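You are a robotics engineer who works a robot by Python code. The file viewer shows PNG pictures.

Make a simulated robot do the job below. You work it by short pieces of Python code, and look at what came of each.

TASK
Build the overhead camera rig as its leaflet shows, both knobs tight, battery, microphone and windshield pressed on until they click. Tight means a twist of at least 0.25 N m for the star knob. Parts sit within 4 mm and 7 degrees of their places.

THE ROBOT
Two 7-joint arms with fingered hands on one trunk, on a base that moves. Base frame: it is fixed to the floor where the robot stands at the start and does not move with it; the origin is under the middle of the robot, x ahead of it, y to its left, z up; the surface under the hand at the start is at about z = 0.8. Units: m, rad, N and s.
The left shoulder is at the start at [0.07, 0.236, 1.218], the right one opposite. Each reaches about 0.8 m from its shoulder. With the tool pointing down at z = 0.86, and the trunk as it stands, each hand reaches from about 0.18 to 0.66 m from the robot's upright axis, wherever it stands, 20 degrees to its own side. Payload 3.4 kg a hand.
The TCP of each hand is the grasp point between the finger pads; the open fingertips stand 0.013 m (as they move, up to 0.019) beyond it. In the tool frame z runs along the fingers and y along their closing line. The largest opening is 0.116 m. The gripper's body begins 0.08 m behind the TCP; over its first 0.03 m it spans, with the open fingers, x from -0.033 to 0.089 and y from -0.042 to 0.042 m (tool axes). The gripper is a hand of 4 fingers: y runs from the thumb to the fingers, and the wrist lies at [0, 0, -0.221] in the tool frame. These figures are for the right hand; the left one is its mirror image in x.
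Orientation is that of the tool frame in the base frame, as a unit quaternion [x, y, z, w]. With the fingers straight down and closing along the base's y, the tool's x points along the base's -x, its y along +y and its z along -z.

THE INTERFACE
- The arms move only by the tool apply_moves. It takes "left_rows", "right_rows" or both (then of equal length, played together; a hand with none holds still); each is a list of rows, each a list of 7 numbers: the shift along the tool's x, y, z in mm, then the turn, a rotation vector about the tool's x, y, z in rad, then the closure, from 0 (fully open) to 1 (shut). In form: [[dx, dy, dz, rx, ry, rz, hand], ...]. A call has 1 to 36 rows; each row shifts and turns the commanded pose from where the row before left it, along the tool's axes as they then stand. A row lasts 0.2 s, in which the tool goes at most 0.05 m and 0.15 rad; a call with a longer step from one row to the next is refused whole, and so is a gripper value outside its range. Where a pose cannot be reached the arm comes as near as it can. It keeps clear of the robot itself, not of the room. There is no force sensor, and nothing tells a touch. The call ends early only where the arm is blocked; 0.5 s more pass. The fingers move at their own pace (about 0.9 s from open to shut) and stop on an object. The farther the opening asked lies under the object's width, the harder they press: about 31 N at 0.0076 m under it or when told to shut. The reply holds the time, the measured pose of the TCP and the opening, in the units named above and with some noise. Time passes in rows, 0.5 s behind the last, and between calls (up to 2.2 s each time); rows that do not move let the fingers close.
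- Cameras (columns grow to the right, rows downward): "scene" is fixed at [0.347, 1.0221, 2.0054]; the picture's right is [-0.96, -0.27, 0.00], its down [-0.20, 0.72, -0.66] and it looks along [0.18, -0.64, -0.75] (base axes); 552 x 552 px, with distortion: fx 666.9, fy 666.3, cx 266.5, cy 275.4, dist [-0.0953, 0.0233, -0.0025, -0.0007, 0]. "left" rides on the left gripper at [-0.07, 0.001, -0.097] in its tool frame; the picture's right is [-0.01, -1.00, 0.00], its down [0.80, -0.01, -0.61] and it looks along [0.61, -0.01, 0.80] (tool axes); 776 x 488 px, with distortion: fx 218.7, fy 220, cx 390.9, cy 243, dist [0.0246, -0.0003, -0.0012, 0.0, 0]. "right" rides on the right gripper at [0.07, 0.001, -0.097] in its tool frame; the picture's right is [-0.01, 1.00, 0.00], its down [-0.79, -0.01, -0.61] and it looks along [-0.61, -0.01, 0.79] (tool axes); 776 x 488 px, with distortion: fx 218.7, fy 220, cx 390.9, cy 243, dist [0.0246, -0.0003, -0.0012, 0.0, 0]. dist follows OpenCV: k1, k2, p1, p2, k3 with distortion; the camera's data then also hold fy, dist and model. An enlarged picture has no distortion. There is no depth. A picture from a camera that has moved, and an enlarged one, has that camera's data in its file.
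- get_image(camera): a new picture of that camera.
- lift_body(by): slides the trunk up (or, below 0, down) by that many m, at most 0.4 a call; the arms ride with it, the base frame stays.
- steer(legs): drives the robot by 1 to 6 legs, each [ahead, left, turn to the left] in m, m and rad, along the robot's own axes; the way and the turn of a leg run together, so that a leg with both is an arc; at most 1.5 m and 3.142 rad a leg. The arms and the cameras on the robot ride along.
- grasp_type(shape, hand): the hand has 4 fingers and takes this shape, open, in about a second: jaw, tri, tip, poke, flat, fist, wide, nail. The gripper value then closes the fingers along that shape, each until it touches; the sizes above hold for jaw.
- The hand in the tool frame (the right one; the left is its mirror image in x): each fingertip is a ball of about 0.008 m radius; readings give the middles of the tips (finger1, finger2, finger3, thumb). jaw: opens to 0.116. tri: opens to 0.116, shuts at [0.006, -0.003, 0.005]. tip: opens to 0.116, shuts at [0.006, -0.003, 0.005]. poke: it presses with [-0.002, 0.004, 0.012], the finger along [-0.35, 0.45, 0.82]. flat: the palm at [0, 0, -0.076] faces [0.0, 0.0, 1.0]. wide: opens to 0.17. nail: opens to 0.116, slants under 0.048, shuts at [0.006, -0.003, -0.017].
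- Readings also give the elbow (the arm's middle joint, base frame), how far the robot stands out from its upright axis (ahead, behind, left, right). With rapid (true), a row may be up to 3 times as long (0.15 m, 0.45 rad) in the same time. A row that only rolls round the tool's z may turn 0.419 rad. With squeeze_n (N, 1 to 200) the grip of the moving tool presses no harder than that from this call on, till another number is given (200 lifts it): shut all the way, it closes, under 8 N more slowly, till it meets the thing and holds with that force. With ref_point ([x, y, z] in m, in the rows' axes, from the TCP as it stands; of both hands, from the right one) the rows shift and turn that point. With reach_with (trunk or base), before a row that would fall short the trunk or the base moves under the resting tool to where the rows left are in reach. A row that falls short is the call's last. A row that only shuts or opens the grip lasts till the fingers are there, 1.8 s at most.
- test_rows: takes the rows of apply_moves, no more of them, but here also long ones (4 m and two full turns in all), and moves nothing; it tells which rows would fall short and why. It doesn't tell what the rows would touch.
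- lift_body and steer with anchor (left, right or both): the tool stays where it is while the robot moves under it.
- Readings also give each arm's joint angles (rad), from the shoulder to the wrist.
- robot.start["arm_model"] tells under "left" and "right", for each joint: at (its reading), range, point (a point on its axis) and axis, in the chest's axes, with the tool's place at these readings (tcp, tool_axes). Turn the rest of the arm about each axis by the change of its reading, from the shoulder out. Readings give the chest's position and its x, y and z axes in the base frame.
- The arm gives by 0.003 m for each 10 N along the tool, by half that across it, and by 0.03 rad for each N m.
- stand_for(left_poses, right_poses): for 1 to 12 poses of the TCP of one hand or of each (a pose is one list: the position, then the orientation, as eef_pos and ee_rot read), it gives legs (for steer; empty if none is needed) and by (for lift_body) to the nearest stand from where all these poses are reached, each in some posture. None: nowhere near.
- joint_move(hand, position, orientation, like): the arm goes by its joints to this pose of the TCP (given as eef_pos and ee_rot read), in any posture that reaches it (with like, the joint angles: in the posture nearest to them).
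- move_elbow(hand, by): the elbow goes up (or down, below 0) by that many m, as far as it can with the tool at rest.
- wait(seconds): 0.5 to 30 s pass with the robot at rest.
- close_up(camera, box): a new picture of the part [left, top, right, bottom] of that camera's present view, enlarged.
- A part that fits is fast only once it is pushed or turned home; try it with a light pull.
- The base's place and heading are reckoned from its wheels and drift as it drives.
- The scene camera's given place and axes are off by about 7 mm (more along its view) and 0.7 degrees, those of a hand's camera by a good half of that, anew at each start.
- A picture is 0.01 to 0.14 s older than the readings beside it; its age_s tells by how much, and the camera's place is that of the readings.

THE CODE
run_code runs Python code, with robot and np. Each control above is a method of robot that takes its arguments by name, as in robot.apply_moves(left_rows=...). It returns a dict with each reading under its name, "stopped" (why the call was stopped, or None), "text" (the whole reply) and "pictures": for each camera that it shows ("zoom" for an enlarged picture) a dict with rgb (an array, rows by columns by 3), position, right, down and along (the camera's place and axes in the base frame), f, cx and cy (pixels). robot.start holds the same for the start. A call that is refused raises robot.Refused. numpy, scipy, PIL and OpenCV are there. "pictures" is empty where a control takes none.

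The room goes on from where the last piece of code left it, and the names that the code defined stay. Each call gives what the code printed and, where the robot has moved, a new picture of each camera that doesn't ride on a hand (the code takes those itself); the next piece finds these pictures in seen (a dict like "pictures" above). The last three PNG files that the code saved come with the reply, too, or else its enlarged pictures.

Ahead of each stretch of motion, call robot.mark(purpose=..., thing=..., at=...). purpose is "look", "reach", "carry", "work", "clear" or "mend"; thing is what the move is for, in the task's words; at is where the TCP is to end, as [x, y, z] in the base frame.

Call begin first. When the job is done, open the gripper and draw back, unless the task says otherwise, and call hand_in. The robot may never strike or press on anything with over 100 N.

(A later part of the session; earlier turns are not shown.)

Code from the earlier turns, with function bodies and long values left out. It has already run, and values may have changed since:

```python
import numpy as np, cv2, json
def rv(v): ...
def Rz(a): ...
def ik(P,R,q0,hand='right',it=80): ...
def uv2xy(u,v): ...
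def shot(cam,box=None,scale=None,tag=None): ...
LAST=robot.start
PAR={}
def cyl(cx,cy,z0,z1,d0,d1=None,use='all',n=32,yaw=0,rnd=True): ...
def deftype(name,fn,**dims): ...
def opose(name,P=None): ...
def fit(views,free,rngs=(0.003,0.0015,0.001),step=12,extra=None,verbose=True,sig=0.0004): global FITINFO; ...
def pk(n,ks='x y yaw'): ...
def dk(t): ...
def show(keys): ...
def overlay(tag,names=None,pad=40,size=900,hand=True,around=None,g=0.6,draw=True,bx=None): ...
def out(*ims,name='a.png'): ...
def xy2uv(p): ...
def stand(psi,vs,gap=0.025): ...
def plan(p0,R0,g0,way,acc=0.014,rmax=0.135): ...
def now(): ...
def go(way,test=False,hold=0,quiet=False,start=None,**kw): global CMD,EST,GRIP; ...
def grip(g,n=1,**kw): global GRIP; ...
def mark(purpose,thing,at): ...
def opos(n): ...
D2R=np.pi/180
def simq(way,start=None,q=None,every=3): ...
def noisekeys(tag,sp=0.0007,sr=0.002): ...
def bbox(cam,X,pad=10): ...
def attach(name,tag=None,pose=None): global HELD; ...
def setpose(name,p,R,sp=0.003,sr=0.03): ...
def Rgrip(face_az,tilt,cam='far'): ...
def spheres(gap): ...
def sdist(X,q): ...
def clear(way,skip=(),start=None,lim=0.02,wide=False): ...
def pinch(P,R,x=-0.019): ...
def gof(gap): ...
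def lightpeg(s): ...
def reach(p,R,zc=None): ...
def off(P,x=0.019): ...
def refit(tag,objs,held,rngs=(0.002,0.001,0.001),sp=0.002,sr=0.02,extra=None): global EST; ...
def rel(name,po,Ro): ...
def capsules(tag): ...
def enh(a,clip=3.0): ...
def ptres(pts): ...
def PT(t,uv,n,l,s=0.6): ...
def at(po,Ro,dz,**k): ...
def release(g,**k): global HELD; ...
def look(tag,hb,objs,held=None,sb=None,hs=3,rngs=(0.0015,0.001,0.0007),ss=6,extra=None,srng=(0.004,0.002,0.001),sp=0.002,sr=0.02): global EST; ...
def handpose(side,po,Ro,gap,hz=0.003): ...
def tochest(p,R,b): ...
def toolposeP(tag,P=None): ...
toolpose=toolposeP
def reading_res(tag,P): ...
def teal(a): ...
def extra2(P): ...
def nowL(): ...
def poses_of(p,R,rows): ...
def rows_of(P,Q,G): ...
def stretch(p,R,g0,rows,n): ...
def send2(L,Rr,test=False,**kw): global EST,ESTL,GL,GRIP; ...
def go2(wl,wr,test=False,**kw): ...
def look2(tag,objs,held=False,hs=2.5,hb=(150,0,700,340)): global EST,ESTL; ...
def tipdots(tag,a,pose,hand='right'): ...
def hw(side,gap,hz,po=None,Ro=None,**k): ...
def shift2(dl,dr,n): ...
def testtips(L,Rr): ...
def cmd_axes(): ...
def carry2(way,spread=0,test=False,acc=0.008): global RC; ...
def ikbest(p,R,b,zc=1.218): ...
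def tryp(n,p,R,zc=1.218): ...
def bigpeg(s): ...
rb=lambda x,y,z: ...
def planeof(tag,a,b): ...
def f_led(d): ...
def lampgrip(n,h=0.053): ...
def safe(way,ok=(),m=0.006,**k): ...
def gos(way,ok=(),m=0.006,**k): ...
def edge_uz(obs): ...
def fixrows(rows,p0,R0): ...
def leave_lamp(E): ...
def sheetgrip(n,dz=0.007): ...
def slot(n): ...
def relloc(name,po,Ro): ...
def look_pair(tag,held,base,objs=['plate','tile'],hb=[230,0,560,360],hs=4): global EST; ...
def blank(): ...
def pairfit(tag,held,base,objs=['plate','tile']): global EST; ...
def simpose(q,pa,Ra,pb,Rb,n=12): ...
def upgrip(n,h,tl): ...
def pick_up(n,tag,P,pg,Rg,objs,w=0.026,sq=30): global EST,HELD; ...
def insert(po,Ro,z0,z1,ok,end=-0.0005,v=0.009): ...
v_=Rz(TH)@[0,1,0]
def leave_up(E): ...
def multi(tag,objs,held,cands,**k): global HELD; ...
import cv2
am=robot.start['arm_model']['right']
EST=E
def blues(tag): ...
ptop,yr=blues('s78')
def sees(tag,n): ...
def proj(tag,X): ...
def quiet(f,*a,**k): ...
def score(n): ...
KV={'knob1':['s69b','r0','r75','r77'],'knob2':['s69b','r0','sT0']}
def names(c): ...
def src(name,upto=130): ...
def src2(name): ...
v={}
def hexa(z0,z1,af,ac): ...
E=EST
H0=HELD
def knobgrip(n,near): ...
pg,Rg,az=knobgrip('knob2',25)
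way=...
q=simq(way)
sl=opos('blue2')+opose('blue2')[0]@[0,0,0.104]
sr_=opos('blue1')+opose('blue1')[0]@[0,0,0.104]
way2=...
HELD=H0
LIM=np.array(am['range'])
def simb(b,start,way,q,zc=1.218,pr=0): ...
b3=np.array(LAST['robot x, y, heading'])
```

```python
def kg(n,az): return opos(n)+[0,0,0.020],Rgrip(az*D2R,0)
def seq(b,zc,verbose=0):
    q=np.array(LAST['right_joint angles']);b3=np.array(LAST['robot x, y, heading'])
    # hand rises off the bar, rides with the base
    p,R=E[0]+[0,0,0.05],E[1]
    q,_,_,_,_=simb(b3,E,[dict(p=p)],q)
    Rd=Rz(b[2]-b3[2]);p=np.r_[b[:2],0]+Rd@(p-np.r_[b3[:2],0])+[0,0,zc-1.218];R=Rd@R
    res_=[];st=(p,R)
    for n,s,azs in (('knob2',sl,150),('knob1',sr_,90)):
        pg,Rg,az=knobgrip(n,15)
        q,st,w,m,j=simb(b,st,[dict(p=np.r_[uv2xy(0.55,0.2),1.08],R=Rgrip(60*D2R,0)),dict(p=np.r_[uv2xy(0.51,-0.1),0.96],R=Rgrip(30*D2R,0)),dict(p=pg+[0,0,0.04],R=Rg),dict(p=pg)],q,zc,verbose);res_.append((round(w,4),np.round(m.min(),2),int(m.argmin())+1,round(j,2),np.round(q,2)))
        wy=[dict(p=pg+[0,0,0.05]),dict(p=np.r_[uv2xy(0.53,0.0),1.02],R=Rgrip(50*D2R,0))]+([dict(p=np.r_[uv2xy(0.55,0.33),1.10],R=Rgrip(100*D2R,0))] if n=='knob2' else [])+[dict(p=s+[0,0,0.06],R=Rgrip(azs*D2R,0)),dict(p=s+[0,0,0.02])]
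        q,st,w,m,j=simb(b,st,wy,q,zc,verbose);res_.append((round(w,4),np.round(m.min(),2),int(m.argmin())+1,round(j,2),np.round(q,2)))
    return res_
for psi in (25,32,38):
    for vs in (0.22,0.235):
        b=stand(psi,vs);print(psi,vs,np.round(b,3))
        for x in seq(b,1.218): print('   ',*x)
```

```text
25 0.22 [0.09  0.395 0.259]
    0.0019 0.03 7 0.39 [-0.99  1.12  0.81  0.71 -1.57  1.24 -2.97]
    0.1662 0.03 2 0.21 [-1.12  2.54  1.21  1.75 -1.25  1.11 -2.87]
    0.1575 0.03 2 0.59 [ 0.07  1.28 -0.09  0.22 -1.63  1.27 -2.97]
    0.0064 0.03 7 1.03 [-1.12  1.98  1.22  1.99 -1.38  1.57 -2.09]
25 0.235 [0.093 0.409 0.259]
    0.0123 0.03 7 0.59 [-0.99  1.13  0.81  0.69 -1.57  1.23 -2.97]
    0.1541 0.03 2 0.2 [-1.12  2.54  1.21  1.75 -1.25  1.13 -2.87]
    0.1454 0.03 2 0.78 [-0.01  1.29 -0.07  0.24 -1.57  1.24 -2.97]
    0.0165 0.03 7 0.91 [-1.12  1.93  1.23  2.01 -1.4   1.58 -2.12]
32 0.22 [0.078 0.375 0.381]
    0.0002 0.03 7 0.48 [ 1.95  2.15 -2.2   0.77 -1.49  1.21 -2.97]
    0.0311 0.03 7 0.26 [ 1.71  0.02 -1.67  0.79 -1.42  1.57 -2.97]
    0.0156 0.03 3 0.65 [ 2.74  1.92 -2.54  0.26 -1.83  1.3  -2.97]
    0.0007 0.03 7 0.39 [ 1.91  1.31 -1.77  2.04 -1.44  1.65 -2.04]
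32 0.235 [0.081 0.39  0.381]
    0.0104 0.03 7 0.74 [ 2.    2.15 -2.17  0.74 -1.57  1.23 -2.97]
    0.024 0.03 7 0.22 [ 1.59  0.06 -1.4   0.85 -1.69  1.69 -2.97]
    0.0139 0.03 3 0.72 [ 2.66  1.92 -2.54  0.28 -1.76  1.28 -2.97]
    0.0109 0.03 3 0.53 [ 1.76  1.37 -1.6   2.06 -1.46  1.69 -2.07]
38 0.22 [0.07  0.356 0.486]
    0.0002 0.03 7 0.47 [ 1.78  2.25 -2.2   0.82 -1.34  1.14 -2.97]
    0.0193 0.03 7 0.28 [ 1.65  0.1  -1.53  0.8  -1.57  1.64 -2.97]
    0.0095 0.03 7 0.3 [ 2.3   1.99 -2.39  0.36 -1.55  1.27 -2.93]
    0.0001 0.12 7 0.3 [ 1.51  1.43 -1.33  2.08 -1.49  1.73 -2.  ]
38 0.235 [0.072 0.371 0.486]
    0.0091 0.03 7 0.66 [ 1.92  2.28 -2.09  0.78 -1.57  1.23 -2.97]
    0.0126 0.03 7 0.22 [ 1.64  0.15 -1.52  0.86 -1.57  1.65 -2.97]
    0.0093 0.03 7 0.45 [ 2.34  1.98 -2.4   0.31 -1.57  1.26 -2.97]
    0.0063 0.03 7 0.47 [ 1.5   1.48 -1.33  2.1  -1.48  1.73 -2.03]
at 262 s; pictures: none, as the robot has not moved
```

```python
def seq(b,zc,verbose=0,a2=-30,a1=-30,azl=125,azr=100):
    q=np.array(LAST['right_joint angles']);b3=np.array(LAST['robot x, y, heading'])
    q,(p,R),_,_,_=simb(b3,E,[dict(p=E[0]+[0,0,0.05]),dict(p=np.r_[uv2xy(0.55,0.2),1.07],R=Rgrip(40*D2R,0))],q)
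    Rd=Rz(b[2]-b3[2]);p=np.r_[b[:2],0]+Rd@(p-np.r_[b3[:2],0])+[0,0,zc-1.218];R=Rd@R
    res_=[];st=(p,R)
    for n,s,azs,a in (('knob2',sl,azl,a2),('knob1',sr_,azr,a1)):
        pg,Rg,az=knobgrip(n,a)
        wy=([dict(p=sl+[0,0,0.06]),dict(p=np.r_[uv2xy(0.55,0.25),1.09],R=Rgrip(40*D2R,0))] if n=='knob1' else [])+[dict(p=np.r_[uv2xy(0.51,-0.1),0.96],R=Rgrip(-5*D2R,0)),dict(p=pg+[0,0,0.04],R=Rg),dict(p=pg)]
        q,st,w,m,j=simb(b,st,wy,q,zc,verbose);res_.append((round(az),round(w,4),np.round(m.min(),2),int(m.argmin())+1,round(j,2),np.round(q,2)))
        wy=[dict(p=pg+[0,0,0.05]),dict(p=np.r_[uv2xy(0.53,0.0),1.02],R=Rgrip(30*D2R,0))]+([dict(p=np.r_[uv2xy(0.55,0.33),1.10],R=Rgrip(85*D2R,0))] if n=='knob2' else [])+[dict(p=s+[0,0,0.06],R=Rgrip(azs*D2R,0)),dict(p=s+[0,0,0.02])]
        q,st,w,m,j=simb(b,st,wy,q,zc,verbose);res_.append((azs,round(w,4),np.round(m.min(),2),int(m.argmin())+1,round(j,2),np.round(q,2)))
    return res_
for psi in (30,36,42):
    for vs in (0.195,0.21):
        b=stand(psi,vs);print(psi,vs,np.round(b,3))
        for x in seq(b,1.218): print('   ',*x)
```

```text
30 0.195 [0.077 0.356 0.346]
    -34 0.0002 0.21 2 0.16 [ 1.2   1.93 -2.28  0.97 -0.7   0.87 -1.97]
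    125 0.0262 0.03 2 0.47 [ 1.66 -0.37 -1.29  0.06 -1.82  1.65 -2.92]
    -41 0.1789 0.03 5 1.3 [ 0.15  1.23  1.09  0.06 -2.83  1.32 -2.01]
    100 0.1965 0.03 5 0.2 [ 1.63  0.1  -0.32  0.06 -2.83  1.98 -2.97]
30 0.21 [0.08  0.371 0.346]
    -34 0.0001 0.16 3 0.19 [ 1.3   1.88 -2.4   0.85 -0.62  0.92 -2.05]
    125 0.0098 0.03 2 0.59 [ 1.65 -0.37 -1.26  0.09 -1.84  1.66 -2.92]
    -41 0.1772 0.03 5 0.64 [ 0.11  1.24  1.14  0.06 -2.83  1.3  -2.03]
    100 0.1981 0.03 5 0.2 [ 1.63  0.12 -0.33  0.06 -2.83  1.98 -2.97]
36 0.195 [0.068 0.338 0.451]
    -34 0.0001 0.19 2 0.14 [ 1.35  2.1  -2.33  1.02 -0.84  0.89 -1.92]
    125 0.0168 0.03 4 0.57 [ 1.65 -0.33 -1.25  0.06 -1.87  1.66 -2.9 ]
    -41 0.262 0.03 3 1.28 [-0.27  1.29 -0.66  0.06 -0.65  1.27 -2.02]
    100 0.2217 0.03 3 1.48 [ 1.69  0.21 -2.54  0.06 -0.63  1.98 -2.97]
36 0.21 [0.071 0.353 0.451]
    -34 0.0002 0.17 3 0.16 [ 1.43  2.07 -2.39  0.9  -0.81  0.94 -1.99]
    125 0.0039 0.03 6 0.6 [ 1.63 -0.25 -1.27  0.2  -1.84  1.68 -2.86]
    -41 0.2753 0.03 3 1.34 [-0.32  1.29 -0.65  0.06 -0.6   1.26 -2.03]
    100 0.2081 0.03 7 0.82 [ 1.63  0.22 -0.33  0.06 -2.83  1.98 -2.97]
42 0.195 [0.06  0.318 0.556]
    -34 0.0001 0.13 2 0.14 [ 1.42  2.27 -2.32  1.06 -0.96  0.91 -1.89]
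    125 0.0124 0.03 4 0.62 [ 1.65 -0.25 -1.26  0.06 -1.87  1.66 -2.89]
    -41 0.2967 0.03 3 1.26 [-0.59  1.24 -0.66  0.06 -0.31  1.28 -2.04]
    100 0.2164 0.03 5 0.83 [ 1.63  0.29 -0.33  0.06 -2.83  1.98 -2.97]
42 0.21 [0.063 0.333 0.556]
    -34 0.0001 0.12 2 0.16 [ 1.49  2.25 -2.35  0.94 -0.95  0.96 -1.95]
    125 0.0002 0.03 6 0.58 [ 1.61 -0.1  -1.25  0.34 -1.86  1.71 -2.78]
    -41 0.0002 0.03 6 0.39 [ 1.83  2.07 -2.39  0.64 -1.15  1.13 -1.78]
    100 0.0001 0.13 6 0.18 [ 1.03  1.44 -0.83  2.09 -1.52  1.79 -2.13]
at 262 s; pictures: none, as the robot has not moved
```

```python
def seq2(b,zc=1.218,verbose=0,a2=-30,azl=120,uo=0.58):
    q=np.array(LAST['right_joint angles']);b3=np.array(LAST['robot x, y, heading'])
    q,(p,R),w,m,j=simb(b3,E,[dict(p=E[0]+[0,0,0.05]),dict(p=np.r_[uv2xy(0.57,0.2),1.07],R=Rgrip(45*D2R,0))],q)
    Rd=Rz(b[2]-b3[2]);p=np.r_[b[:2],0]+Rd@(p-np.r_[b3[:2],0])+[0,0,zc-1.218];R=Rd@R
    res_=[];st=(p,R);pg,Rg,az=knobgrip('knob2',a2)
    wy=[dict(p=np.r_[uv2xy(uo,-0.12),0.94],R=Rgrip(-5*D2R,0),r=0.08),dict(p=pg+[0,0,0.04],R=Rg),dict(p=pg)]
    q,st,w,m,j=simb(b,st,wy,q,zc,verbose);res_.append((round(az),round(w,4),np.round(m.min(),2),int(m.argmin())+1,round(j,2),np.round(q,2)))
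    wy=[dict(p=pg+[0,0,0.04]),dict(p=np.r_[uv2xy(uo,-0.12),0.94],R=Rgrip(0*D2R,0),r=0.08),dict(p=np.r_[uv2xy(0.58,0.27),1.10],R=Rgrip(65*D2R,0),r=0.08),dict(p=sl+[0,0,0.06],R=Rgrip(azl*D2R,0)),dict(p=sl+[0,0,0.02])]
    q,st,w,m,j=simb(b,st,wy,q,zc,verbose);res_.append((azl,round(w,4),np.round(m.min(),2),int(m.argmin())+1,round(j,2),np.round(q,2)))
    return res_
for b in (b3,stand(48,0.235),stand(44,0.235)):
    print(np.round(b,3))
    for x in seq2(b): print('   ',*x)
seq2(b3,verbose=3);
```

```text
[0.061 0.306 0.754]
    -34 0.0002 0.05 2 0.12 [ 1.54  2.49 -2.38  0.88 -0.95  0.99 -2.03]
    120 0.0574 0.03 2 0.47 [-1.12  2.54  1.04  1.34 -1.16  1.31 -2.31]
[0.061 0.335 0.661]
    -34 0.0001 0.11 3 0.14 [ 1.58  2.31 -2.45  0.75 -0.86  1.02 -2.08]
    120 0.0698 0.03 2 0.47 [-1.12  2.54  1.07  1.41 -1.18  1.29 -2.32]
[0.065 0.35  0.591]
    -34 0.0001 0.06 3 0.14 [ 1.58  2.2  -2.51  0.71 -0.78  1.01 -2.1 ]
    120 0.0837 0.03 2 0.45 [-1.12  2.54  1.1   1.47 -1.2   1.26 -2.32]
3 [0.587 0.03  1.043] [ 0.84  2.41 -1.18  2.02 -1.14  1.24 -1.78] 0.0
6 [ 0.571 -0.076  0.999] [ 0.9   2.45 -1.48  1.83 -1.13  1.13 -1.83] 0.0
9 [ 0.552 -0.182  0.955] [ 1.    2.38 -1.74  1.49 -1.06  1.07 -1.89] 0.0
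12 [ 0.48  -0.26   0.915] [ 1.15  2.41 -2.02  1.29 -0.99  1.01 -1.92] 0.0
15 [ 0.383 -0.314  0.88 ] [ 1.32  2.51 -2.23  1.11 -0.94  1.   -1.97] 0.0001
18 [ 0.35  -0.332  0.828] [ 1.54  2.49 -2.38  0.88 -0.95  0.99 -2.03] 0.0
3 [ 0.388 -0.311  0.882] [ 1.31  2.5  -2.22  1.12 -0.94  0.99 -1.98] 0.0001
6 [ 0.486 -0.256  0.917] [ 1.13  2.4  -2.    1.29 -0.98  1.01 -1.98] 0.0
9 [ 0.556 -0.173  0.959] [ 0.97  2.38 -1.72  1.51 -1.05  1.07 -1.99] 0.0
12 [ 0.577 -0.066  1.004] [ 0.86  2.44 -1.44  1.83 -1.11  1.13 -1.95] 0.0
15 [0.597 0.042 1.049] [ 0.8   2.38 -1.12  1.99 -1.12  1.26 -1.93] 0.0
18 [0.615 0.152 1.089] [ 0.67  2.16 -0.71  2.   -1.14  1.44 -1.9 ] 0.0001
21 [0.622 0.27  1.098] [-0.02  1.81  0.19  1.91 -1.29  1.65 -1.81] 0.0001
24 [0.626 0.388 1.095] [-0.58  2.26  0.54  1.69 -1.02  1.38 -2.02] 0.0001
27 [0.629 0.506 1.092] [-1.01  2.54  0.96  1.28 -1.06  1.47 -2.22] 0.0
30 [0.632 0.59  1.062] [-1.12  2.54  1.07  1.32 -1.17  1.34 -2.31] 0.0565
31 [0.632 0.59  1.05 ] [-1.12  2.54  1.04  1.34 -1.16  1.31 -2.31] 0.0574
at 262 s; pictures: none, as the robot has not moved
```

```python
q=np.array(LAST['right_joint angles']);pg,Rg,az=knobgrip('knob2',-30)
wayA=[dict(p=E[0]+[0,0,0.05],v=0.02,r=0.025),dict(p=np.r_[uv2xy(0.57,0.2),1.075],R=Rgrip(45*D2R,0),g=gof(0.06),v=0.045,r=0.08),dict(p=np.r_[uv2xy(0.58,-0.12),0.95],R=Rgrip(-5*D2R,0),g=gof(0.04),v=0.045,r=0.08),dict(p=pg+[0,0,0.04],R=Rg,v=0.035)]
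q1,st,w,m,j=simb(b3,E,wayA+[dict(p=pg)],q,1.218,3);print(w,m,j)
for dz in (0.06,0.10,0.14):
    q2,st2,w,m,j=simb(b3,st,[dict(p=pg+[0,0,0.02])],q1);st2=(st2[0]+[0,0,dz],st2[1])
    wy=[dict(p=np.r_[uv2xy(0.56,-0.10),1.0],R=Rgrip(0*D2R,0),r=0.08),dict(p=np.r_[uv2xy(0.54,0.27),1.09],R=Rgrip(65*D2R,0),r=0.08),dict(p=sl+[0,0,0.055],R=Rgrip(120*D2R,0)),dict(p=sl+[0,0,0.02])]
    print(dz);q3,_,w,m,j=simb(b3,st2,wy,q2,1.218+dz,4);print(w,np.round(m,2),j)
```

```text
3 [0.598 0.402 1.075] [-0.59  2.31  0.54  1.78 -1.02  1.3  -1.65] 0.0
6 [0.597 0.285 1.076] [-0.03  1.86  0.13  2.02 -1.27  1.55 -1.49] 0.0
9 [0.596 0.153 1.075] [ 0.73  2.18 -0.78  2.09 -1.16  1.4  -1.66] 0.0002
12 [0.586 0.026 1.047] [ 0.86  2.42 -1.18  2.01 -1.14  1.26 -1.78] 0.0
15 [ 0.568 -0.095  0.999] [ 0.92  2.46 -1.51  1.78 -1.13  1.14 -1.84] 0.0
18 [ 0.538 -0.209  0.952] [ 1.05  2.38 -1.8   1.41 -1.05  1.09 -1.89] 0.0
21 [ 0.464 -0.268  0.915] [ 1.18  2.45 -2.03  1.28 -1.    1.03 -1.91] 0.0
24 [ 0.38  -0.315  0.88 ] [ 1.34  2.52 -2.21  1.1  -0.97  1.01 -1.96] 0.0
27 [ 0.35  -0.332  0.828] [ 1.55  2.5  -2.36  0.88 -0.98  0.99 -2.02] 0.0
0.00015044394612127976 [0.463  0.0371 0.2066 0.4245 1.5574 0.4115 0.9817] 0.5609752847154647
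0.06
4 [ 0.438 -0.268  0.952] [ 1.21  2.48 -2.11  1.32 -1.01  0.96 -1.94] 0.0
8 [ 0.535 -0.159  1.008] [ 0.98  2.44 -1.75  1.64 -1.09  1.01 -1.91] 0.0
12 [ 0.557 -0.007  1.047] [ 0.86  2.47 -1.42  2.06 -1.21  1.06 -1.86] 0.0
16 [0.576 0.147 1.082] [ 0.77  2.21 -0.97  2.2  -1.26  1.24 -1.79] 0.0001
20 [0.596 0.305 1.089] [ 0.6   1.37 -0.42  2.03 -1.64  1.82 -1.71] 0.0
24 [0.616 0.462 1.087] [ 1.1   0.76 -0.82  1.56 -1.93  1.97 -2.01] 0.0
28 [0.632 0.59  1.063] [ 1.34  0.29 -1.    0.85 -2.08  1.79 -2.47] 0.0001
29 [0.632 0.59  1.05 ] [ 1.32  0.3  -1.    0.85 -2.08  1.76 -2.48] 0.0001
0.00014542090207714126 [1.53 0.05 0.27 0.31 0.78 0.03 0.53] 0.31634697546173074
0.1
4 [ 0.441 -0.265  0.974] [ 1.25  2.46 -2.15  1.3  -1.03  0.93 -1.93] 0.0
8 [ 0.537 -0.151  1.011] [ 1.03  2.38 -1.84  1.64 -1.15  0.94 -1.89] 0.0
12 [0.558 0.    1.048] [ 0.9   2.38 -1.51  2.06 -1.31  0.99 -1.81] 0.0
16 [0.577 0.153 1.083] [ 0.84  2.11 -1.12  2.21 -1.39  1.21 -1.74] 0.0
20 [0.597 0.308 1.088] [ 0.8   1.43 -0.79  2.03 -1.65  1.63 -1.71] 0.0
24 [0.616 0.464 1.087] [ 1.07  0.79 -0.91  1.56 -1.93  1.85 -2.02] 0.0
28 [0.632 0.59  1.062] [ 1.29  0.3  -1.06  0.84 -2.05  1.7  -2.47] 0.0001
29 [0.632 0.59  1.05 ] [ 1.28  0.3  -1.06  0.83 -2.06  1.67 -2.48] 0.0002
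0.00016571151352497133 [1.52 0.05 0.27 0.31 0.8  0.16 0.52] 0.24929413910140086
0.14
4 [ 0.443 -0.264  0.994] [ 1.31  2.43 -2.2   1.27 -1.04  0.91 -1.94] 0.0
8 [ 0.538 -0.147  1.013] [ 1.11  2.31 -1.95  1.6  -1.2   0.87 -1.88] 0.0
12 [0.558 0.004 1.049] [ 0.95  2.3  -1.63  2.04 -1.41  0.93 -1.76] 0.0
16 [0.577 0.155 1.083] [ 0.93  2.02 -1.29  2.19 -1.52  1.17 -1.71] 0.0
20 [0.597 0.31  1.088] [ 0.95  1.44 -1.07  2.01 -1.69  1.5  -1.71] 0.0
24 [0.616 0.465 1.087] [ 1.13  0.84 -1.12  1.54 -1.86  1.68 -2.  ] 0.0
28 [0.632 0.59  1.062] [ 1.29  0.31 -1.21  0.8  -1.95  1.57 -2.47] 0.0001
29 [0.632 0.59  1.05 ] [ 1.27  0.3  -1.22  0.77 -1.95  1.55 -2.48] 0.0
9.454761185843336e-05 [1.51 0.05 0.26 0.33 0.91 0.33 0.52] 0.25480535827122874
at 262 s; pictures: none, as the robot has not moved
```

```python
mark('clear','crossbar',E[0]+[0,0,0.05])
release(gof(0.096),n=2);EST=E
setpose('bar',np.r_[opos('bar')[:2],1.0166],Rz(PAR['bar.yaw']))
mark('reach','star knob',pg)
gos(wayA,ok=['bar'],m=0.005)
look('81',[200,0,600,420],['tray','knob2','knob1'],sb=bbox('scene',[ptop+0.2*v_,ptop-0.2*v_,ptop+0.2*v_+[0,0,0.05],ptop-0.2*v_+[0,0,0.05],ptop+0.2*v_-[0,0,0.09]],20),hs=3,srng=(0.006,0.004,0.002,0.001))
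off(opos('knob2')+[0,0,0.015],0)
out(overlay('r81',['knob2','tray','knob1']),overlay('s81',['bar','blue1','blue2']))
```

```text
w 0.0966 tips [[0.0188, 0.0566, 0.0053], [-0.0191, 0.0559, 0.0047], [-0.0187, -0.056, 0.0057], [0.0182, -0.0559, 0.0035]] pos [0.598, 0.418, 1.0247]
clearance: 26 rows; {'bar': (6.1, 1, [19.0, 56.0, 5.0]), 'blue1': (15.5, 8, [19.0, -44.0, 5.0])}
drift fix [ 2.6 -1.  -6.2]
26 rows; err mm [-0.3  0.1  0.8] deg [-0.03 -0.11  0.26]
t 269.6 pos [0.3531, -0.3281, 0.869] q [0.957, -0.29, 0.001, 0.0] w 0.0392 j [1.408, 2.541, -2.272, 1.004, -0.951, 1.018, -1.998] el [0.2277, -0.0909, 1.2361] base [0.0607, 0.3063, 0.754] cz 1.2194
{'r:tray': (27, 0.96), 'r:knob2': (67, 0.99), 'r:knob1': (54, 1.0)}
noise [ 1.9  1.1 -0.1  0.1  0.4 -0.8] tool [ 0.351  -0.3314  0.8687]
pinch offset (tool axes, mm) [-0.2  1.  40.5]
at 270 s; pictures: scene, a.png
```

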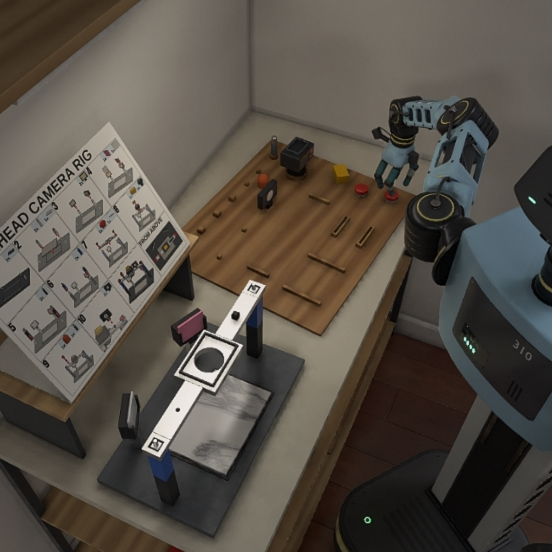

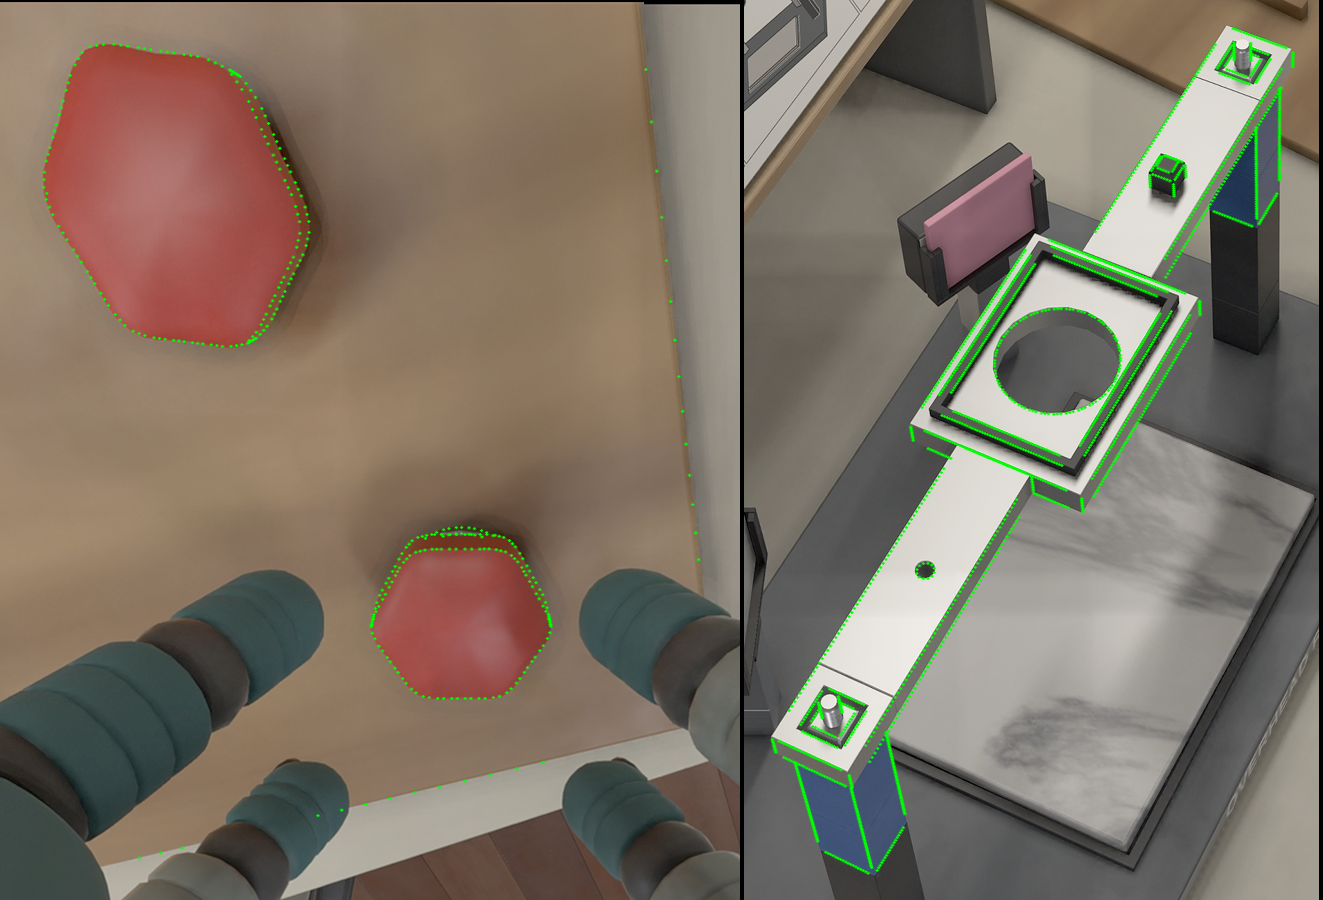

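```python
fit({'r81':['knob2','knob1','tray']},pk('knob2','yaw')+pk('knob1','x y yaw')+noisekeys('r81'),extra=lambda P:reading_res('r81',P)*0.7,rngs=(0.001,0.0006));EST=toolpose('r81');show(pk('knob2','yaw')+pk('knob1','x y yaw'))
pg,Rg,az=knobgrip('knob2',-30)
gos([dict(p=pg,R=Rg,v=0.014)],ok=['knob2','tray'],m=0.003)
look('82',[200,0,600,420],['tray','knob2','knob1'],hs=3)
off(opos('knob2')+[0,0,0.015],0)
out(overlay('r82',['knob2','tray','knob1']))
```

```text
fit n 148 inl 0.99 med 0.27
knob2.yaw=-4.36(0.98); knob1.x=431.62(0.17); knob1.y=-335.26(0.15); knob1.yaw=49.50(0.86)
clearance: 4 rows; {'knob2': (7.9, 4, [19.0, 28.0, 5.0]), 'tray': (6.6, 4, [19.0, 28.0, 5.0])}
4 rows; err mm [ 0.1  0.  -0.2] deg [ 0.15 -0.29 -0.11]
t 271.0 pos [0.3535, -0.3282, 0.828] q [0.955, -0.295, 0.002, -0.002] w 0.0392 j [1.55, 2.498, -2.363, 0.89, -0.974, 0.99, -2.019] el [0.2396, -0.0917, 1.2049] base [0.0607, 0.3063, 0.754] cz 1.2194
{'r:tray': (23, 1.0), 'r:knob2': (76, 0.99), 'r:knob1': (46, 1.0)}
noise [ 1.4  0.7  1.1  1.1 -0.8 -0.3] tool [ 0.3512 -0.3312  0.8278]
pinch offset (tool axes, mm) [-0.3  1.2 -0.5]
at 271 s; pictures: scene, a.png
```

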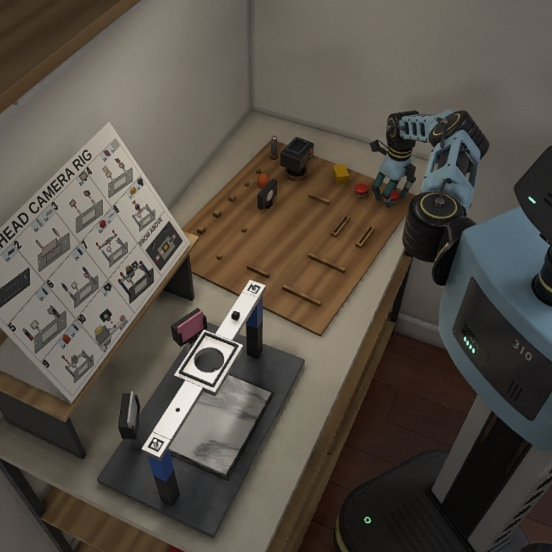

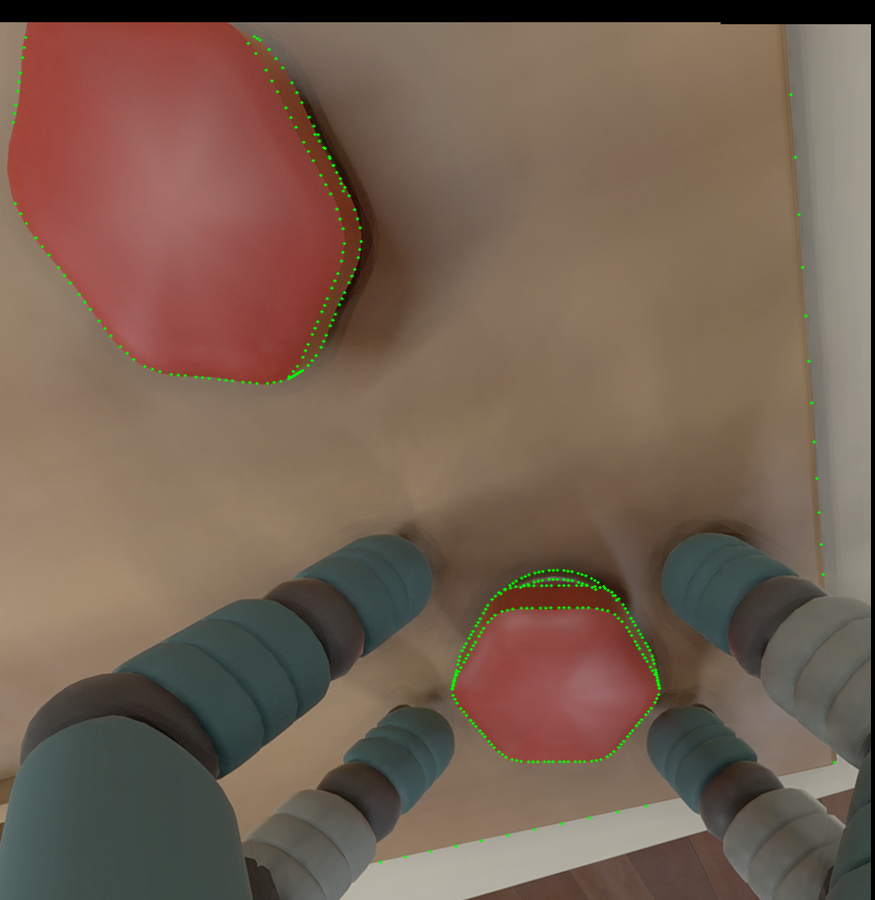

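```python
E=EST;grip(1.0,n=3);EST=E;attach('knob2',pose=E)
look('83',[200,0,600,420],['tray','knob1'],'knob2',hs=3,rngs=(0.002,0.001,0.0007),sp=0.002,sr=0.04)
out(overlay('r83',['knob2','tray','knob1']))
```

```text
w 0.0111 tips [[0.0192, 0.0089, 0.0017], [-0.0201, 0.0076, 0.001], [-0.0201, -0.0186, 0.005], [0.0202, 0.0035, -0.0045]] pos [0.3534, -0.3282, 0.8284]
in hand: p [-0.3  1.2 19.5] rot [179.8  -0.2 -30. ]
fit n 96 inl 0.84 med 0.27
knob2.x=349.13(0.83); knob2.y=-332.58(0.75); knob2.z=809.67(1.03); knob2.yaw=-4.44(2.20); knob2.rx=0.24(1.93); knob2.ry=0.26(1.95)
in hand: p [-0.7  2.3 18.6] rot [-180.    -0.5  -30. ]
{'r:tray': (24, 1.0), 'r:knob1': (47, 0.98), 'r:knob2': (25, 0.28)}
noise [ 1.5  0.6 -0.4  1.  -0.7 -0. ] tool [ 0.3509 -0.3311  0.8283]
at 273 s; pictures: scene, a.png
```

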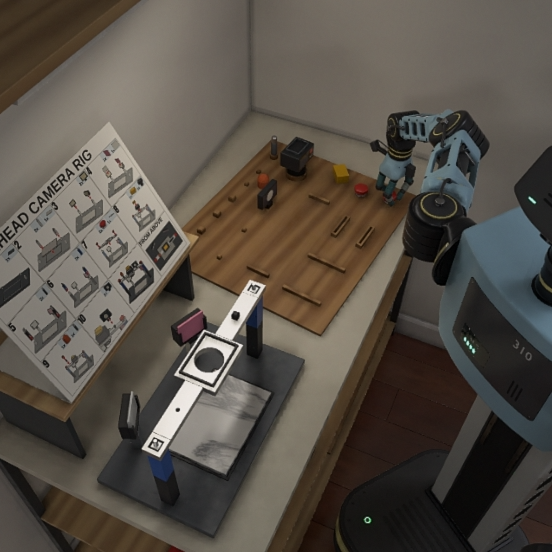

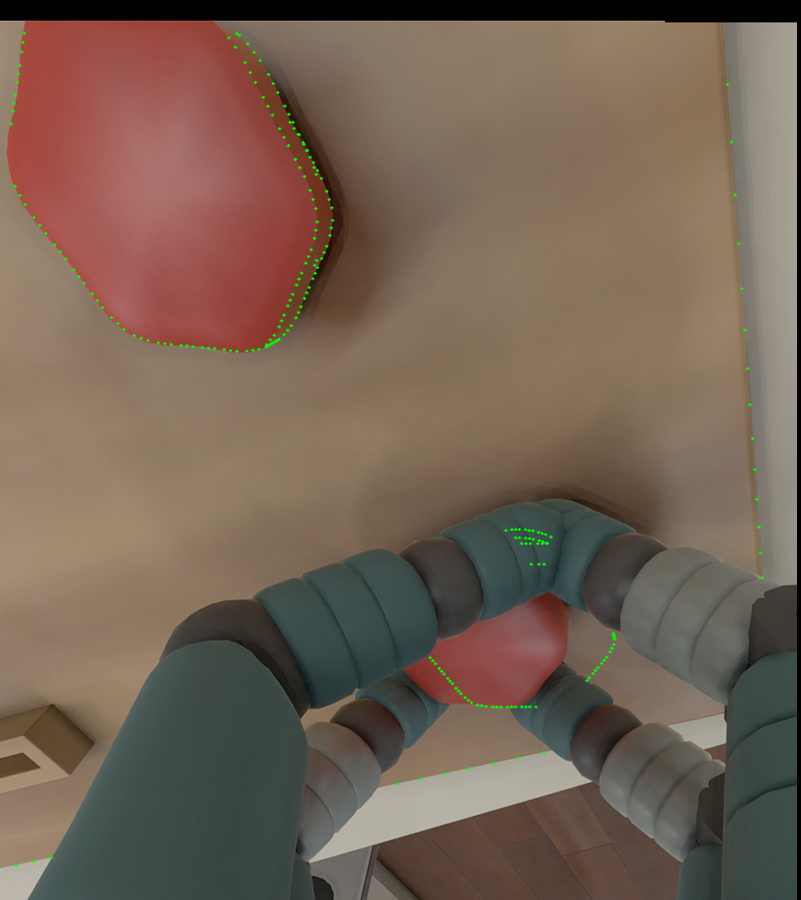

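```python
V1=shot('right',[300,130,480,330],5,'r83b');V2=shot('scene',bbox('scene',[opos('knob2'),opos('knob2')+[0,0,0.05]],22),6,'s83')
out(enh(V1['rgb']),enh(cv2.resize(V2['rgb'],None,fx=2.5,fy=2.5,interpolation=cv2.INTER_CUBIC)))
```

```text
at 273 s; pictures: a.png
```

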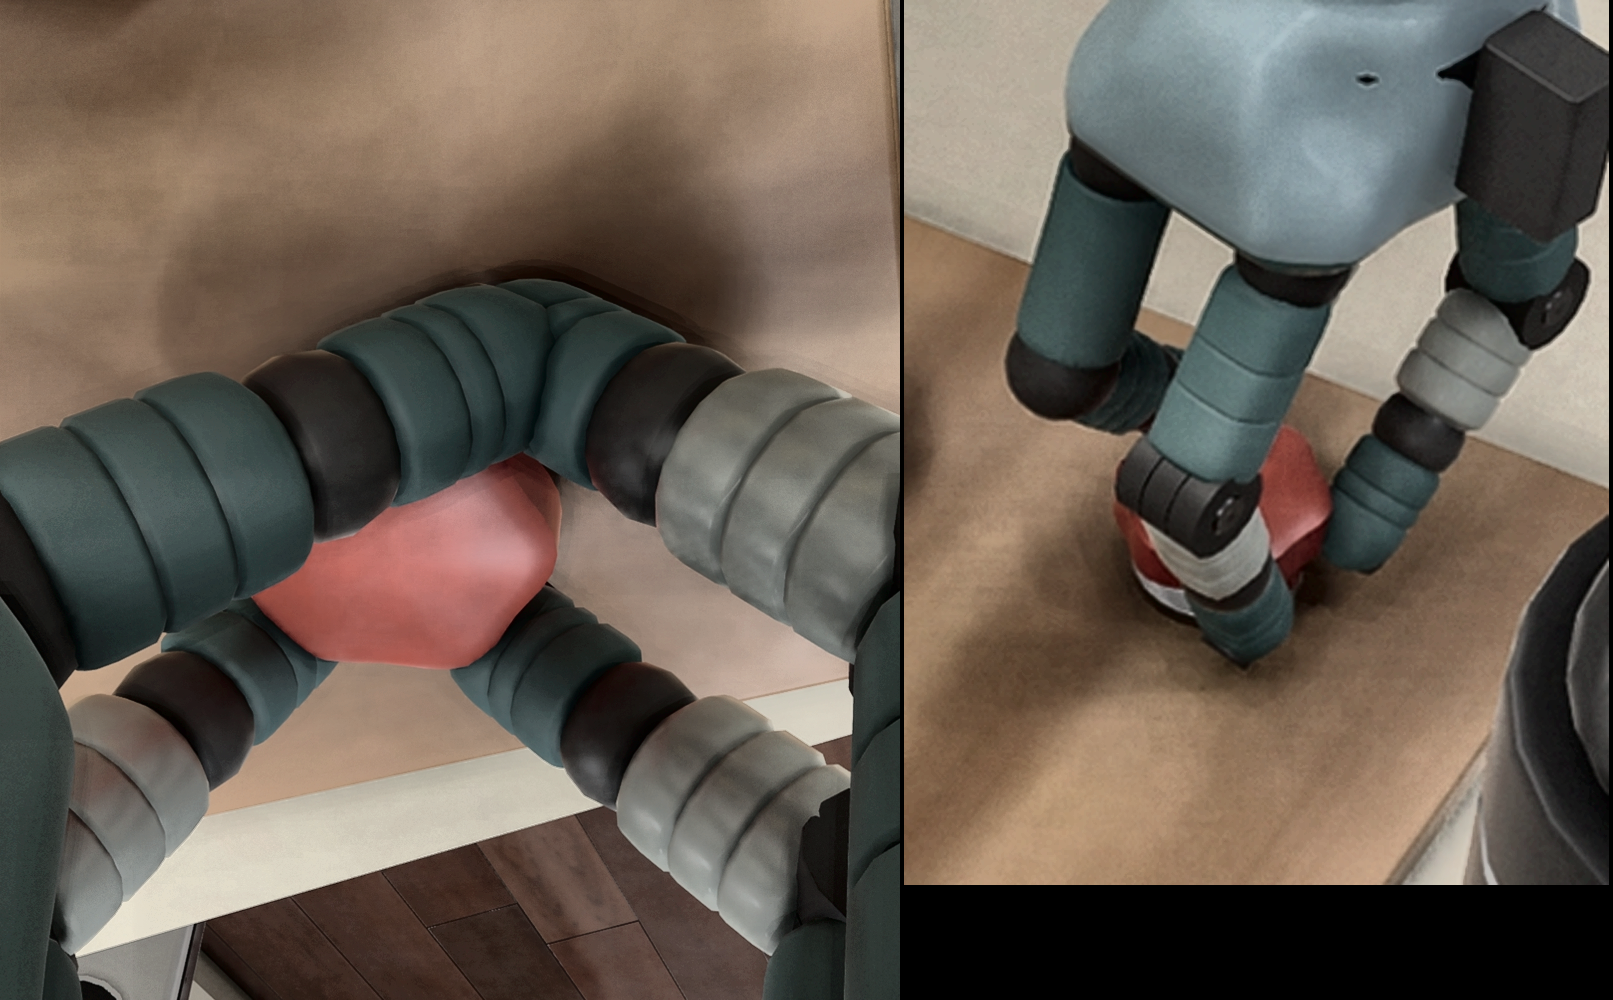

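```python
mark('mend','star knob',EST[0])
E=EST;release(gof(0.052),n=3);EST=E
shot('right',[200,0,600,420],3,'r84');shot('scene',bbox('scene',[opos('knob2'),opos('knob2')+[0,0,0.05]],22),6,'s84')
fit({'r84':['tray','knob1']},noisekeys('r84',0.001),extra=lambda P:reading_res('r84',P)*0.7,rngs=(0.003,0.002,0.001));EST=toolpose('r84')
out(overlay('r84',['knob2','tray','knob1']),overlay('s84',['knob2']))
```

```text
w 0.0483 tips [[0.0183, 0.0292, 0.0037], [-0.0191, 0.0312, 0.0047], [-0.0191, -0.0319, 0.0041], [0.0192, -0.0333, 0.0044]] pos [0.3533, -0.328, 0.8284]
fit n 69 inl 1.0 med 0.25
at 275 s; pictures: scene, a.png
```

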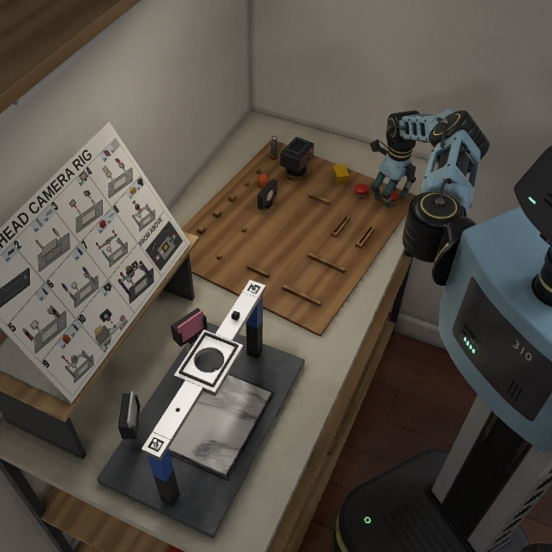

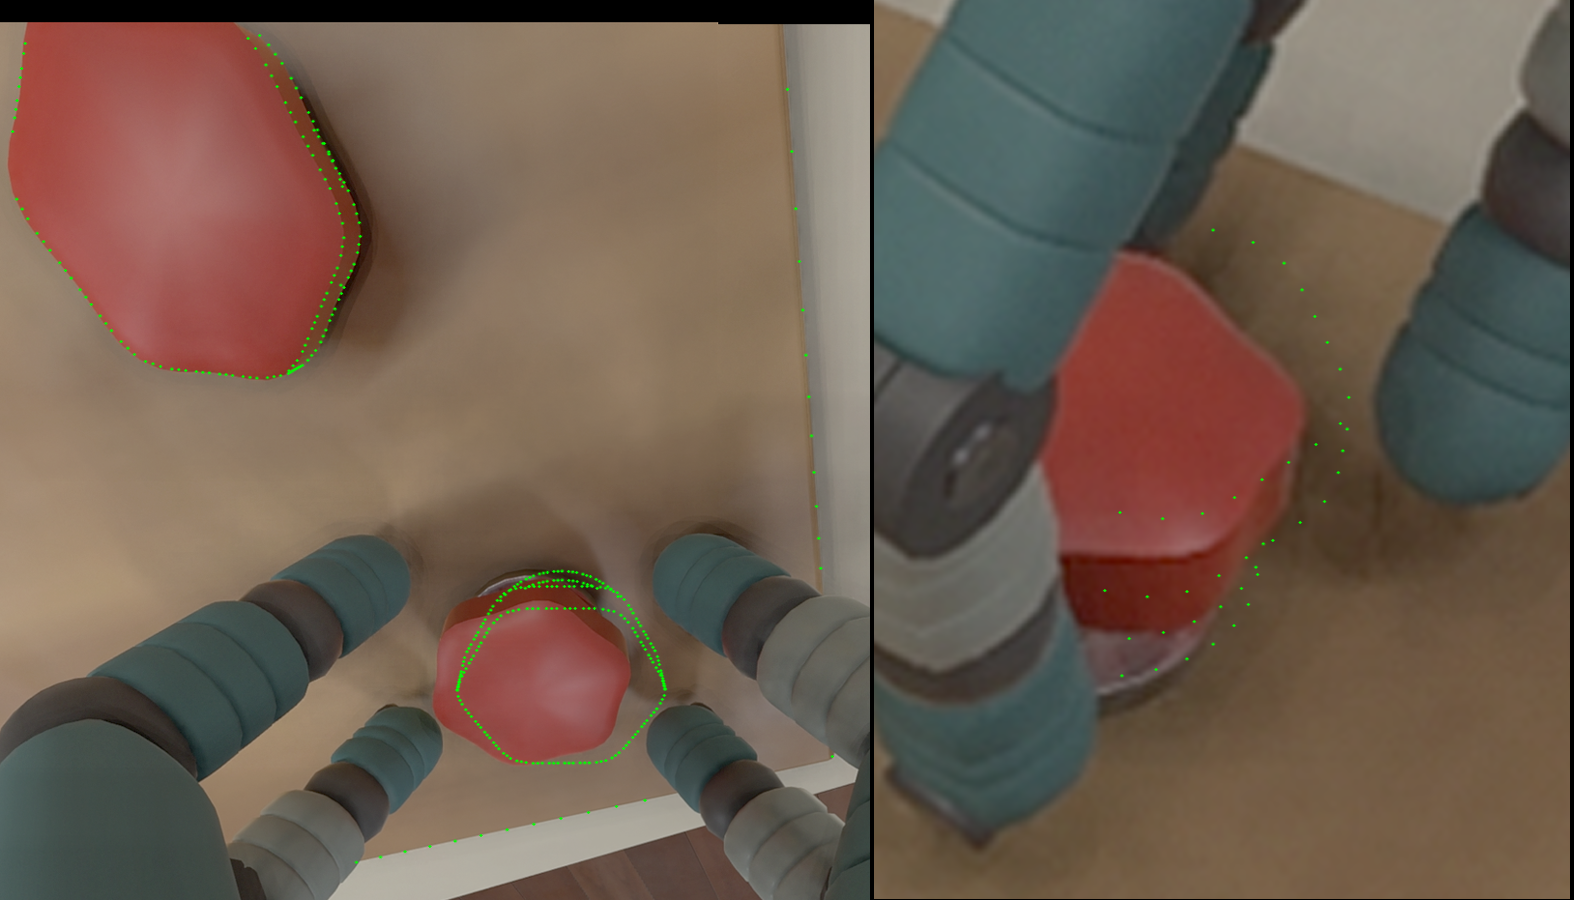

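```python
def fitknob(n,views,p0,free='x y yaw',ys=range(0,60,10),rngs=(0.003,0.002,0.001),sp=0.003):
    best=None
    for y in ys:
        setpose(n,p0,Rz(np.radians(y)),sp=sp,sr=0.15)
        quiet(fit,{t:[n] for t in views},pk(n,free),rngs=rngs,step=6);s=score(n)
        if best is None or s>best[0]: best=(s,opose(n))
    setpose(n,best[1][1],best[1][0],sp=sp,sr=0.15);fit({t:[n] for t in views},pk(n,free),rngs=(0.001,0.0006),step=6);show(pk(n,free));print(FITINFO['blocks'])
fitknob('knob2',['r84','s84'],np.r_[EST[0][:2]+EST[1][:2,1]*-0.003,0.8082])
out(overlay('r84',['knob2']),overlay('s84',['knob2']))
def knobgrip(n,near,h=0.015):
    y=np.degrees(PAR[n+'.yaw']);az=y+60*round((near-y)/60);Rg=Rgrip(az*D2R,0);P=opos(n)+[0,0,h];return P,pinch(P,Rg,0.019),Rg,az
for near in (-34,):
    P,pg,Rg,az=knobgrip('knob2',near);print(az,pg)
    way=[dict(p=pg,R=Rg,g=gof(0.05),v=0.008)];clear(way);simq(way,every=1);go(way,test=True)
```

```text
fit n 205 inl 0.99 med 0.35
knob2.x=352.12(0.06); knob2.y=-327.63(0.07); knob2.yaw=14.22(0.80)
{('r84', 'knob2'): (169, 0.99), ('s84', 'knob2'): (36, 0.97)}
-45.7772887121386 [ 0.3389 -0.314   0.8282]
clearance: 4 rows; {'tray': (6.5, 1, [-19.0, 34.0, 5.0]), 'knob2': (7.2, 4, [19.0, 33.0, 5.0])}
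1 [ 0.349 -0.328  0.828] [ 1.51  2.51 -2.36  0.96 -0.97  0.96 -1.95] el [ 0.23 -0.09  1.21] 0.0
2 [ 0.345 -0.322  0.828] [ 1.48  2.53 -2.37  1.01 -0.97  0.93 -1.87] el [ 0.23 -0.09  1.22] 0.0
3 [ 0.341 -0.317  0.828] [ 1.45  2.54 -2.38  1.06 -0.94  0.9  -1.8 ] el [ 0.23 -0.09  1.22] 0.0001
4 [ 0.339 -0.314  0.828] [ 1.42  2.54 -2.4   1.08 -0.91  0.88 -1.77] el [ 0.23 -0.09  1.23] 0.0
4 rows: every row is in reach
right fingertips at the last pose, as now bent (base frame): [[0.333, -0.346, 0.824], [0.305, -0.32, 0.823], [0.35, -0.276, 0.824], [0.378, -0.302, 0.823]]
at 275 s; pictures: scene, a.png
```

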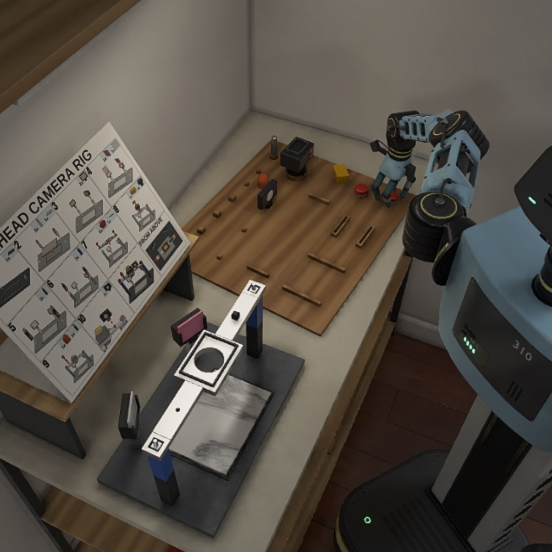

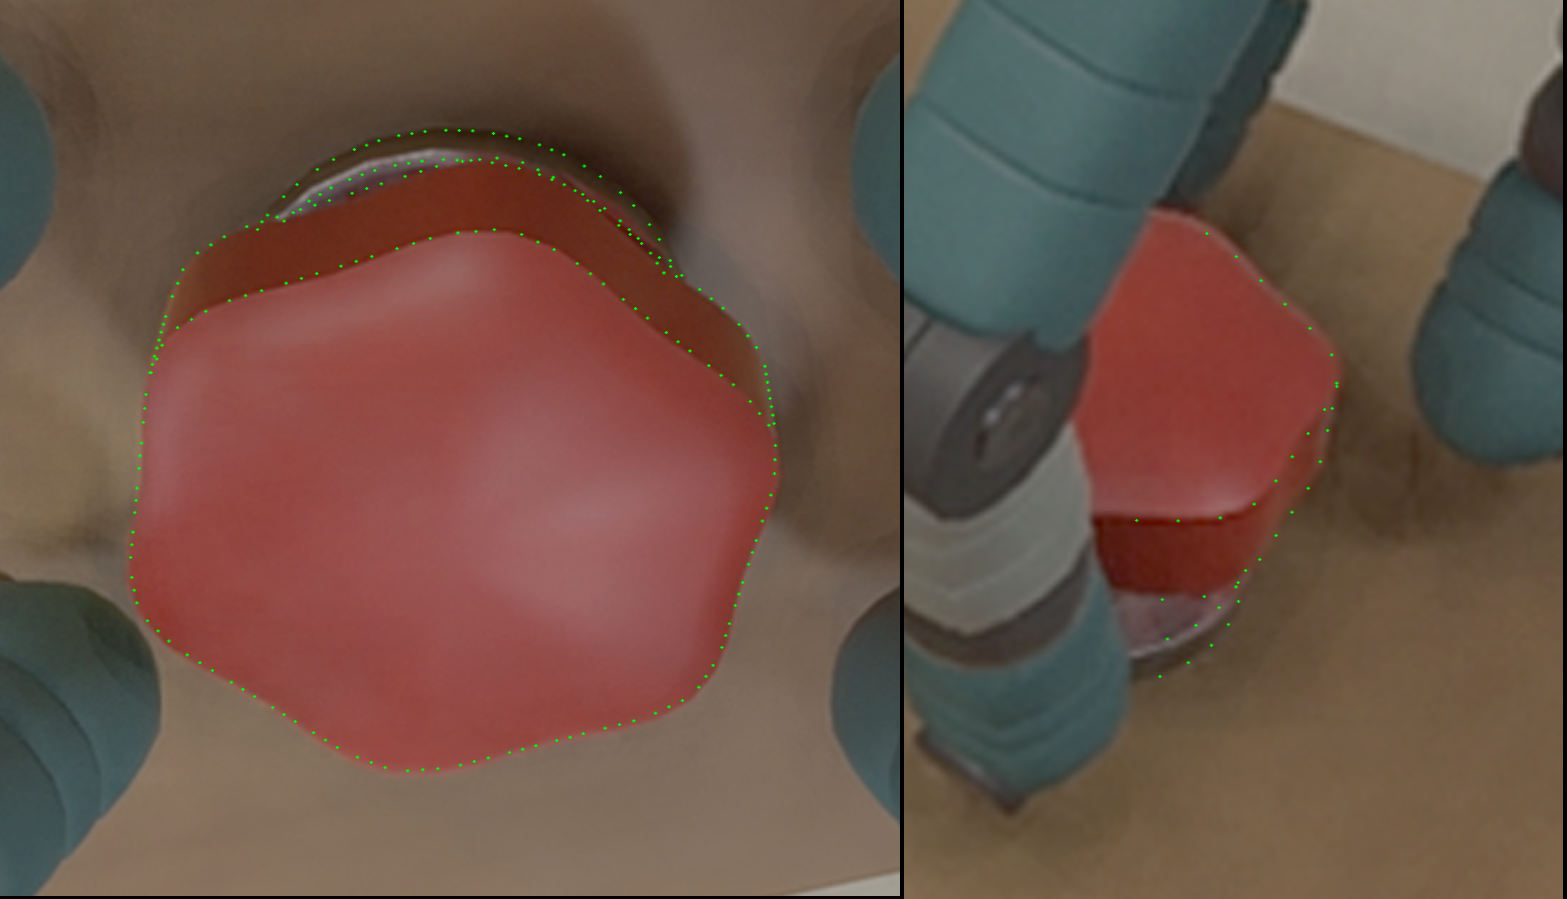

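```python
P,pg,Rg,az=knobgrip('knob2',-34,0.0148)
mark('mend','star knob',pg)
gos([dict(p=pg,R=Rg,g=gof(0.05),v=0.008)],ok=['knob2','tray'],m=0.003)
look('85',[200,0,600,420],['tray','knob2','knob1'],hs=3);off(P)
E=EST
d=E[1].T@(P-E[0])-[0.019,0,0.005]
if np.abs(d).max()>0.0016: print('not closing');out(overlay('r85',['knob2','tray','knob1']))
else:
    grip(1.0,n=3,squeeze_n=12);EST=E;attach('knob2',pose=E)
    look('86',[200,0,600,420],['tray','knob1'],'knob2',hs=3,rngs=(0.002,0.001,0.0007),sp=0.002,sr=0.04)
    out(overlay('r86',['knob2','tray','knob1']))
```

```text
clearance: 4 rows; {'tray': (6.4, 4, [19.0, 33.0, 5.0]), 'knob2': (7.2, 4, [19.0, 33.0, 5.0])}
4 rows; err mm [-0.6 -1.5 -1.2] deg [-0.04 -0.11  0.21]
t 276.3 pos [0.3413, -0.3118, 0.8268] q [0.922, -0.386, 0.001, 0.0] w 0.0501 j [1.457, 2.553, -2.374, 1.056, -0.955, 0.908, -1.778] el [0.2234, -0.0895, 1.2235] base [0.0607, 0.3063, 0.754] cz 1.2194
{'r:tray': (25, 0.92), 'r:knob2': (62, 0.98), 'r:knob1': (36, 1.0)}
noise [ 1.5  1.4 -0.9  0.5  0.8 -0.5] tool [ 0.3391 -0.3144  0.8283]
pinch offset (tool axes, mm) [-0.5 -0.1  0.4]
w 0.0277 tips [[0.0196, 0.0278, 0.0039], [-0.0195, 0.0099, 0.0048], [-0.0191, -0.0112, 0.0051], [0.0185, -0.026, 0.0043]] pos [0.3416, -0.3121, 0.8263]
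in hand: p [18.5 -0.  20.2] rot [-179.9   -0.2  -59.9]
fit n 114 inl 0.99 med 0.24
knob2.x=351.83(0.26); knob2.y=-328.21(0.28); knob2.z=808.70(0.41); knob2.yaw=14.13(0.93); knob2.rx=0.03(0.75); knob2.ry=0.10(0.74)
in hand: p [18.2  0.5 19. ] rot [-179.9   -0.3  -59.7]
{'r:tray': (16, 0.94), 'r:knob1': (36, 1.0), 'r:knob2': (62, 1.0)}
noise [ 1.7  1.5 -0.7  0.5  0.7 -0.7] tool [ 0.3393 -0.3149  0.8277]
at 279 s; pictures: scene, a.png
```

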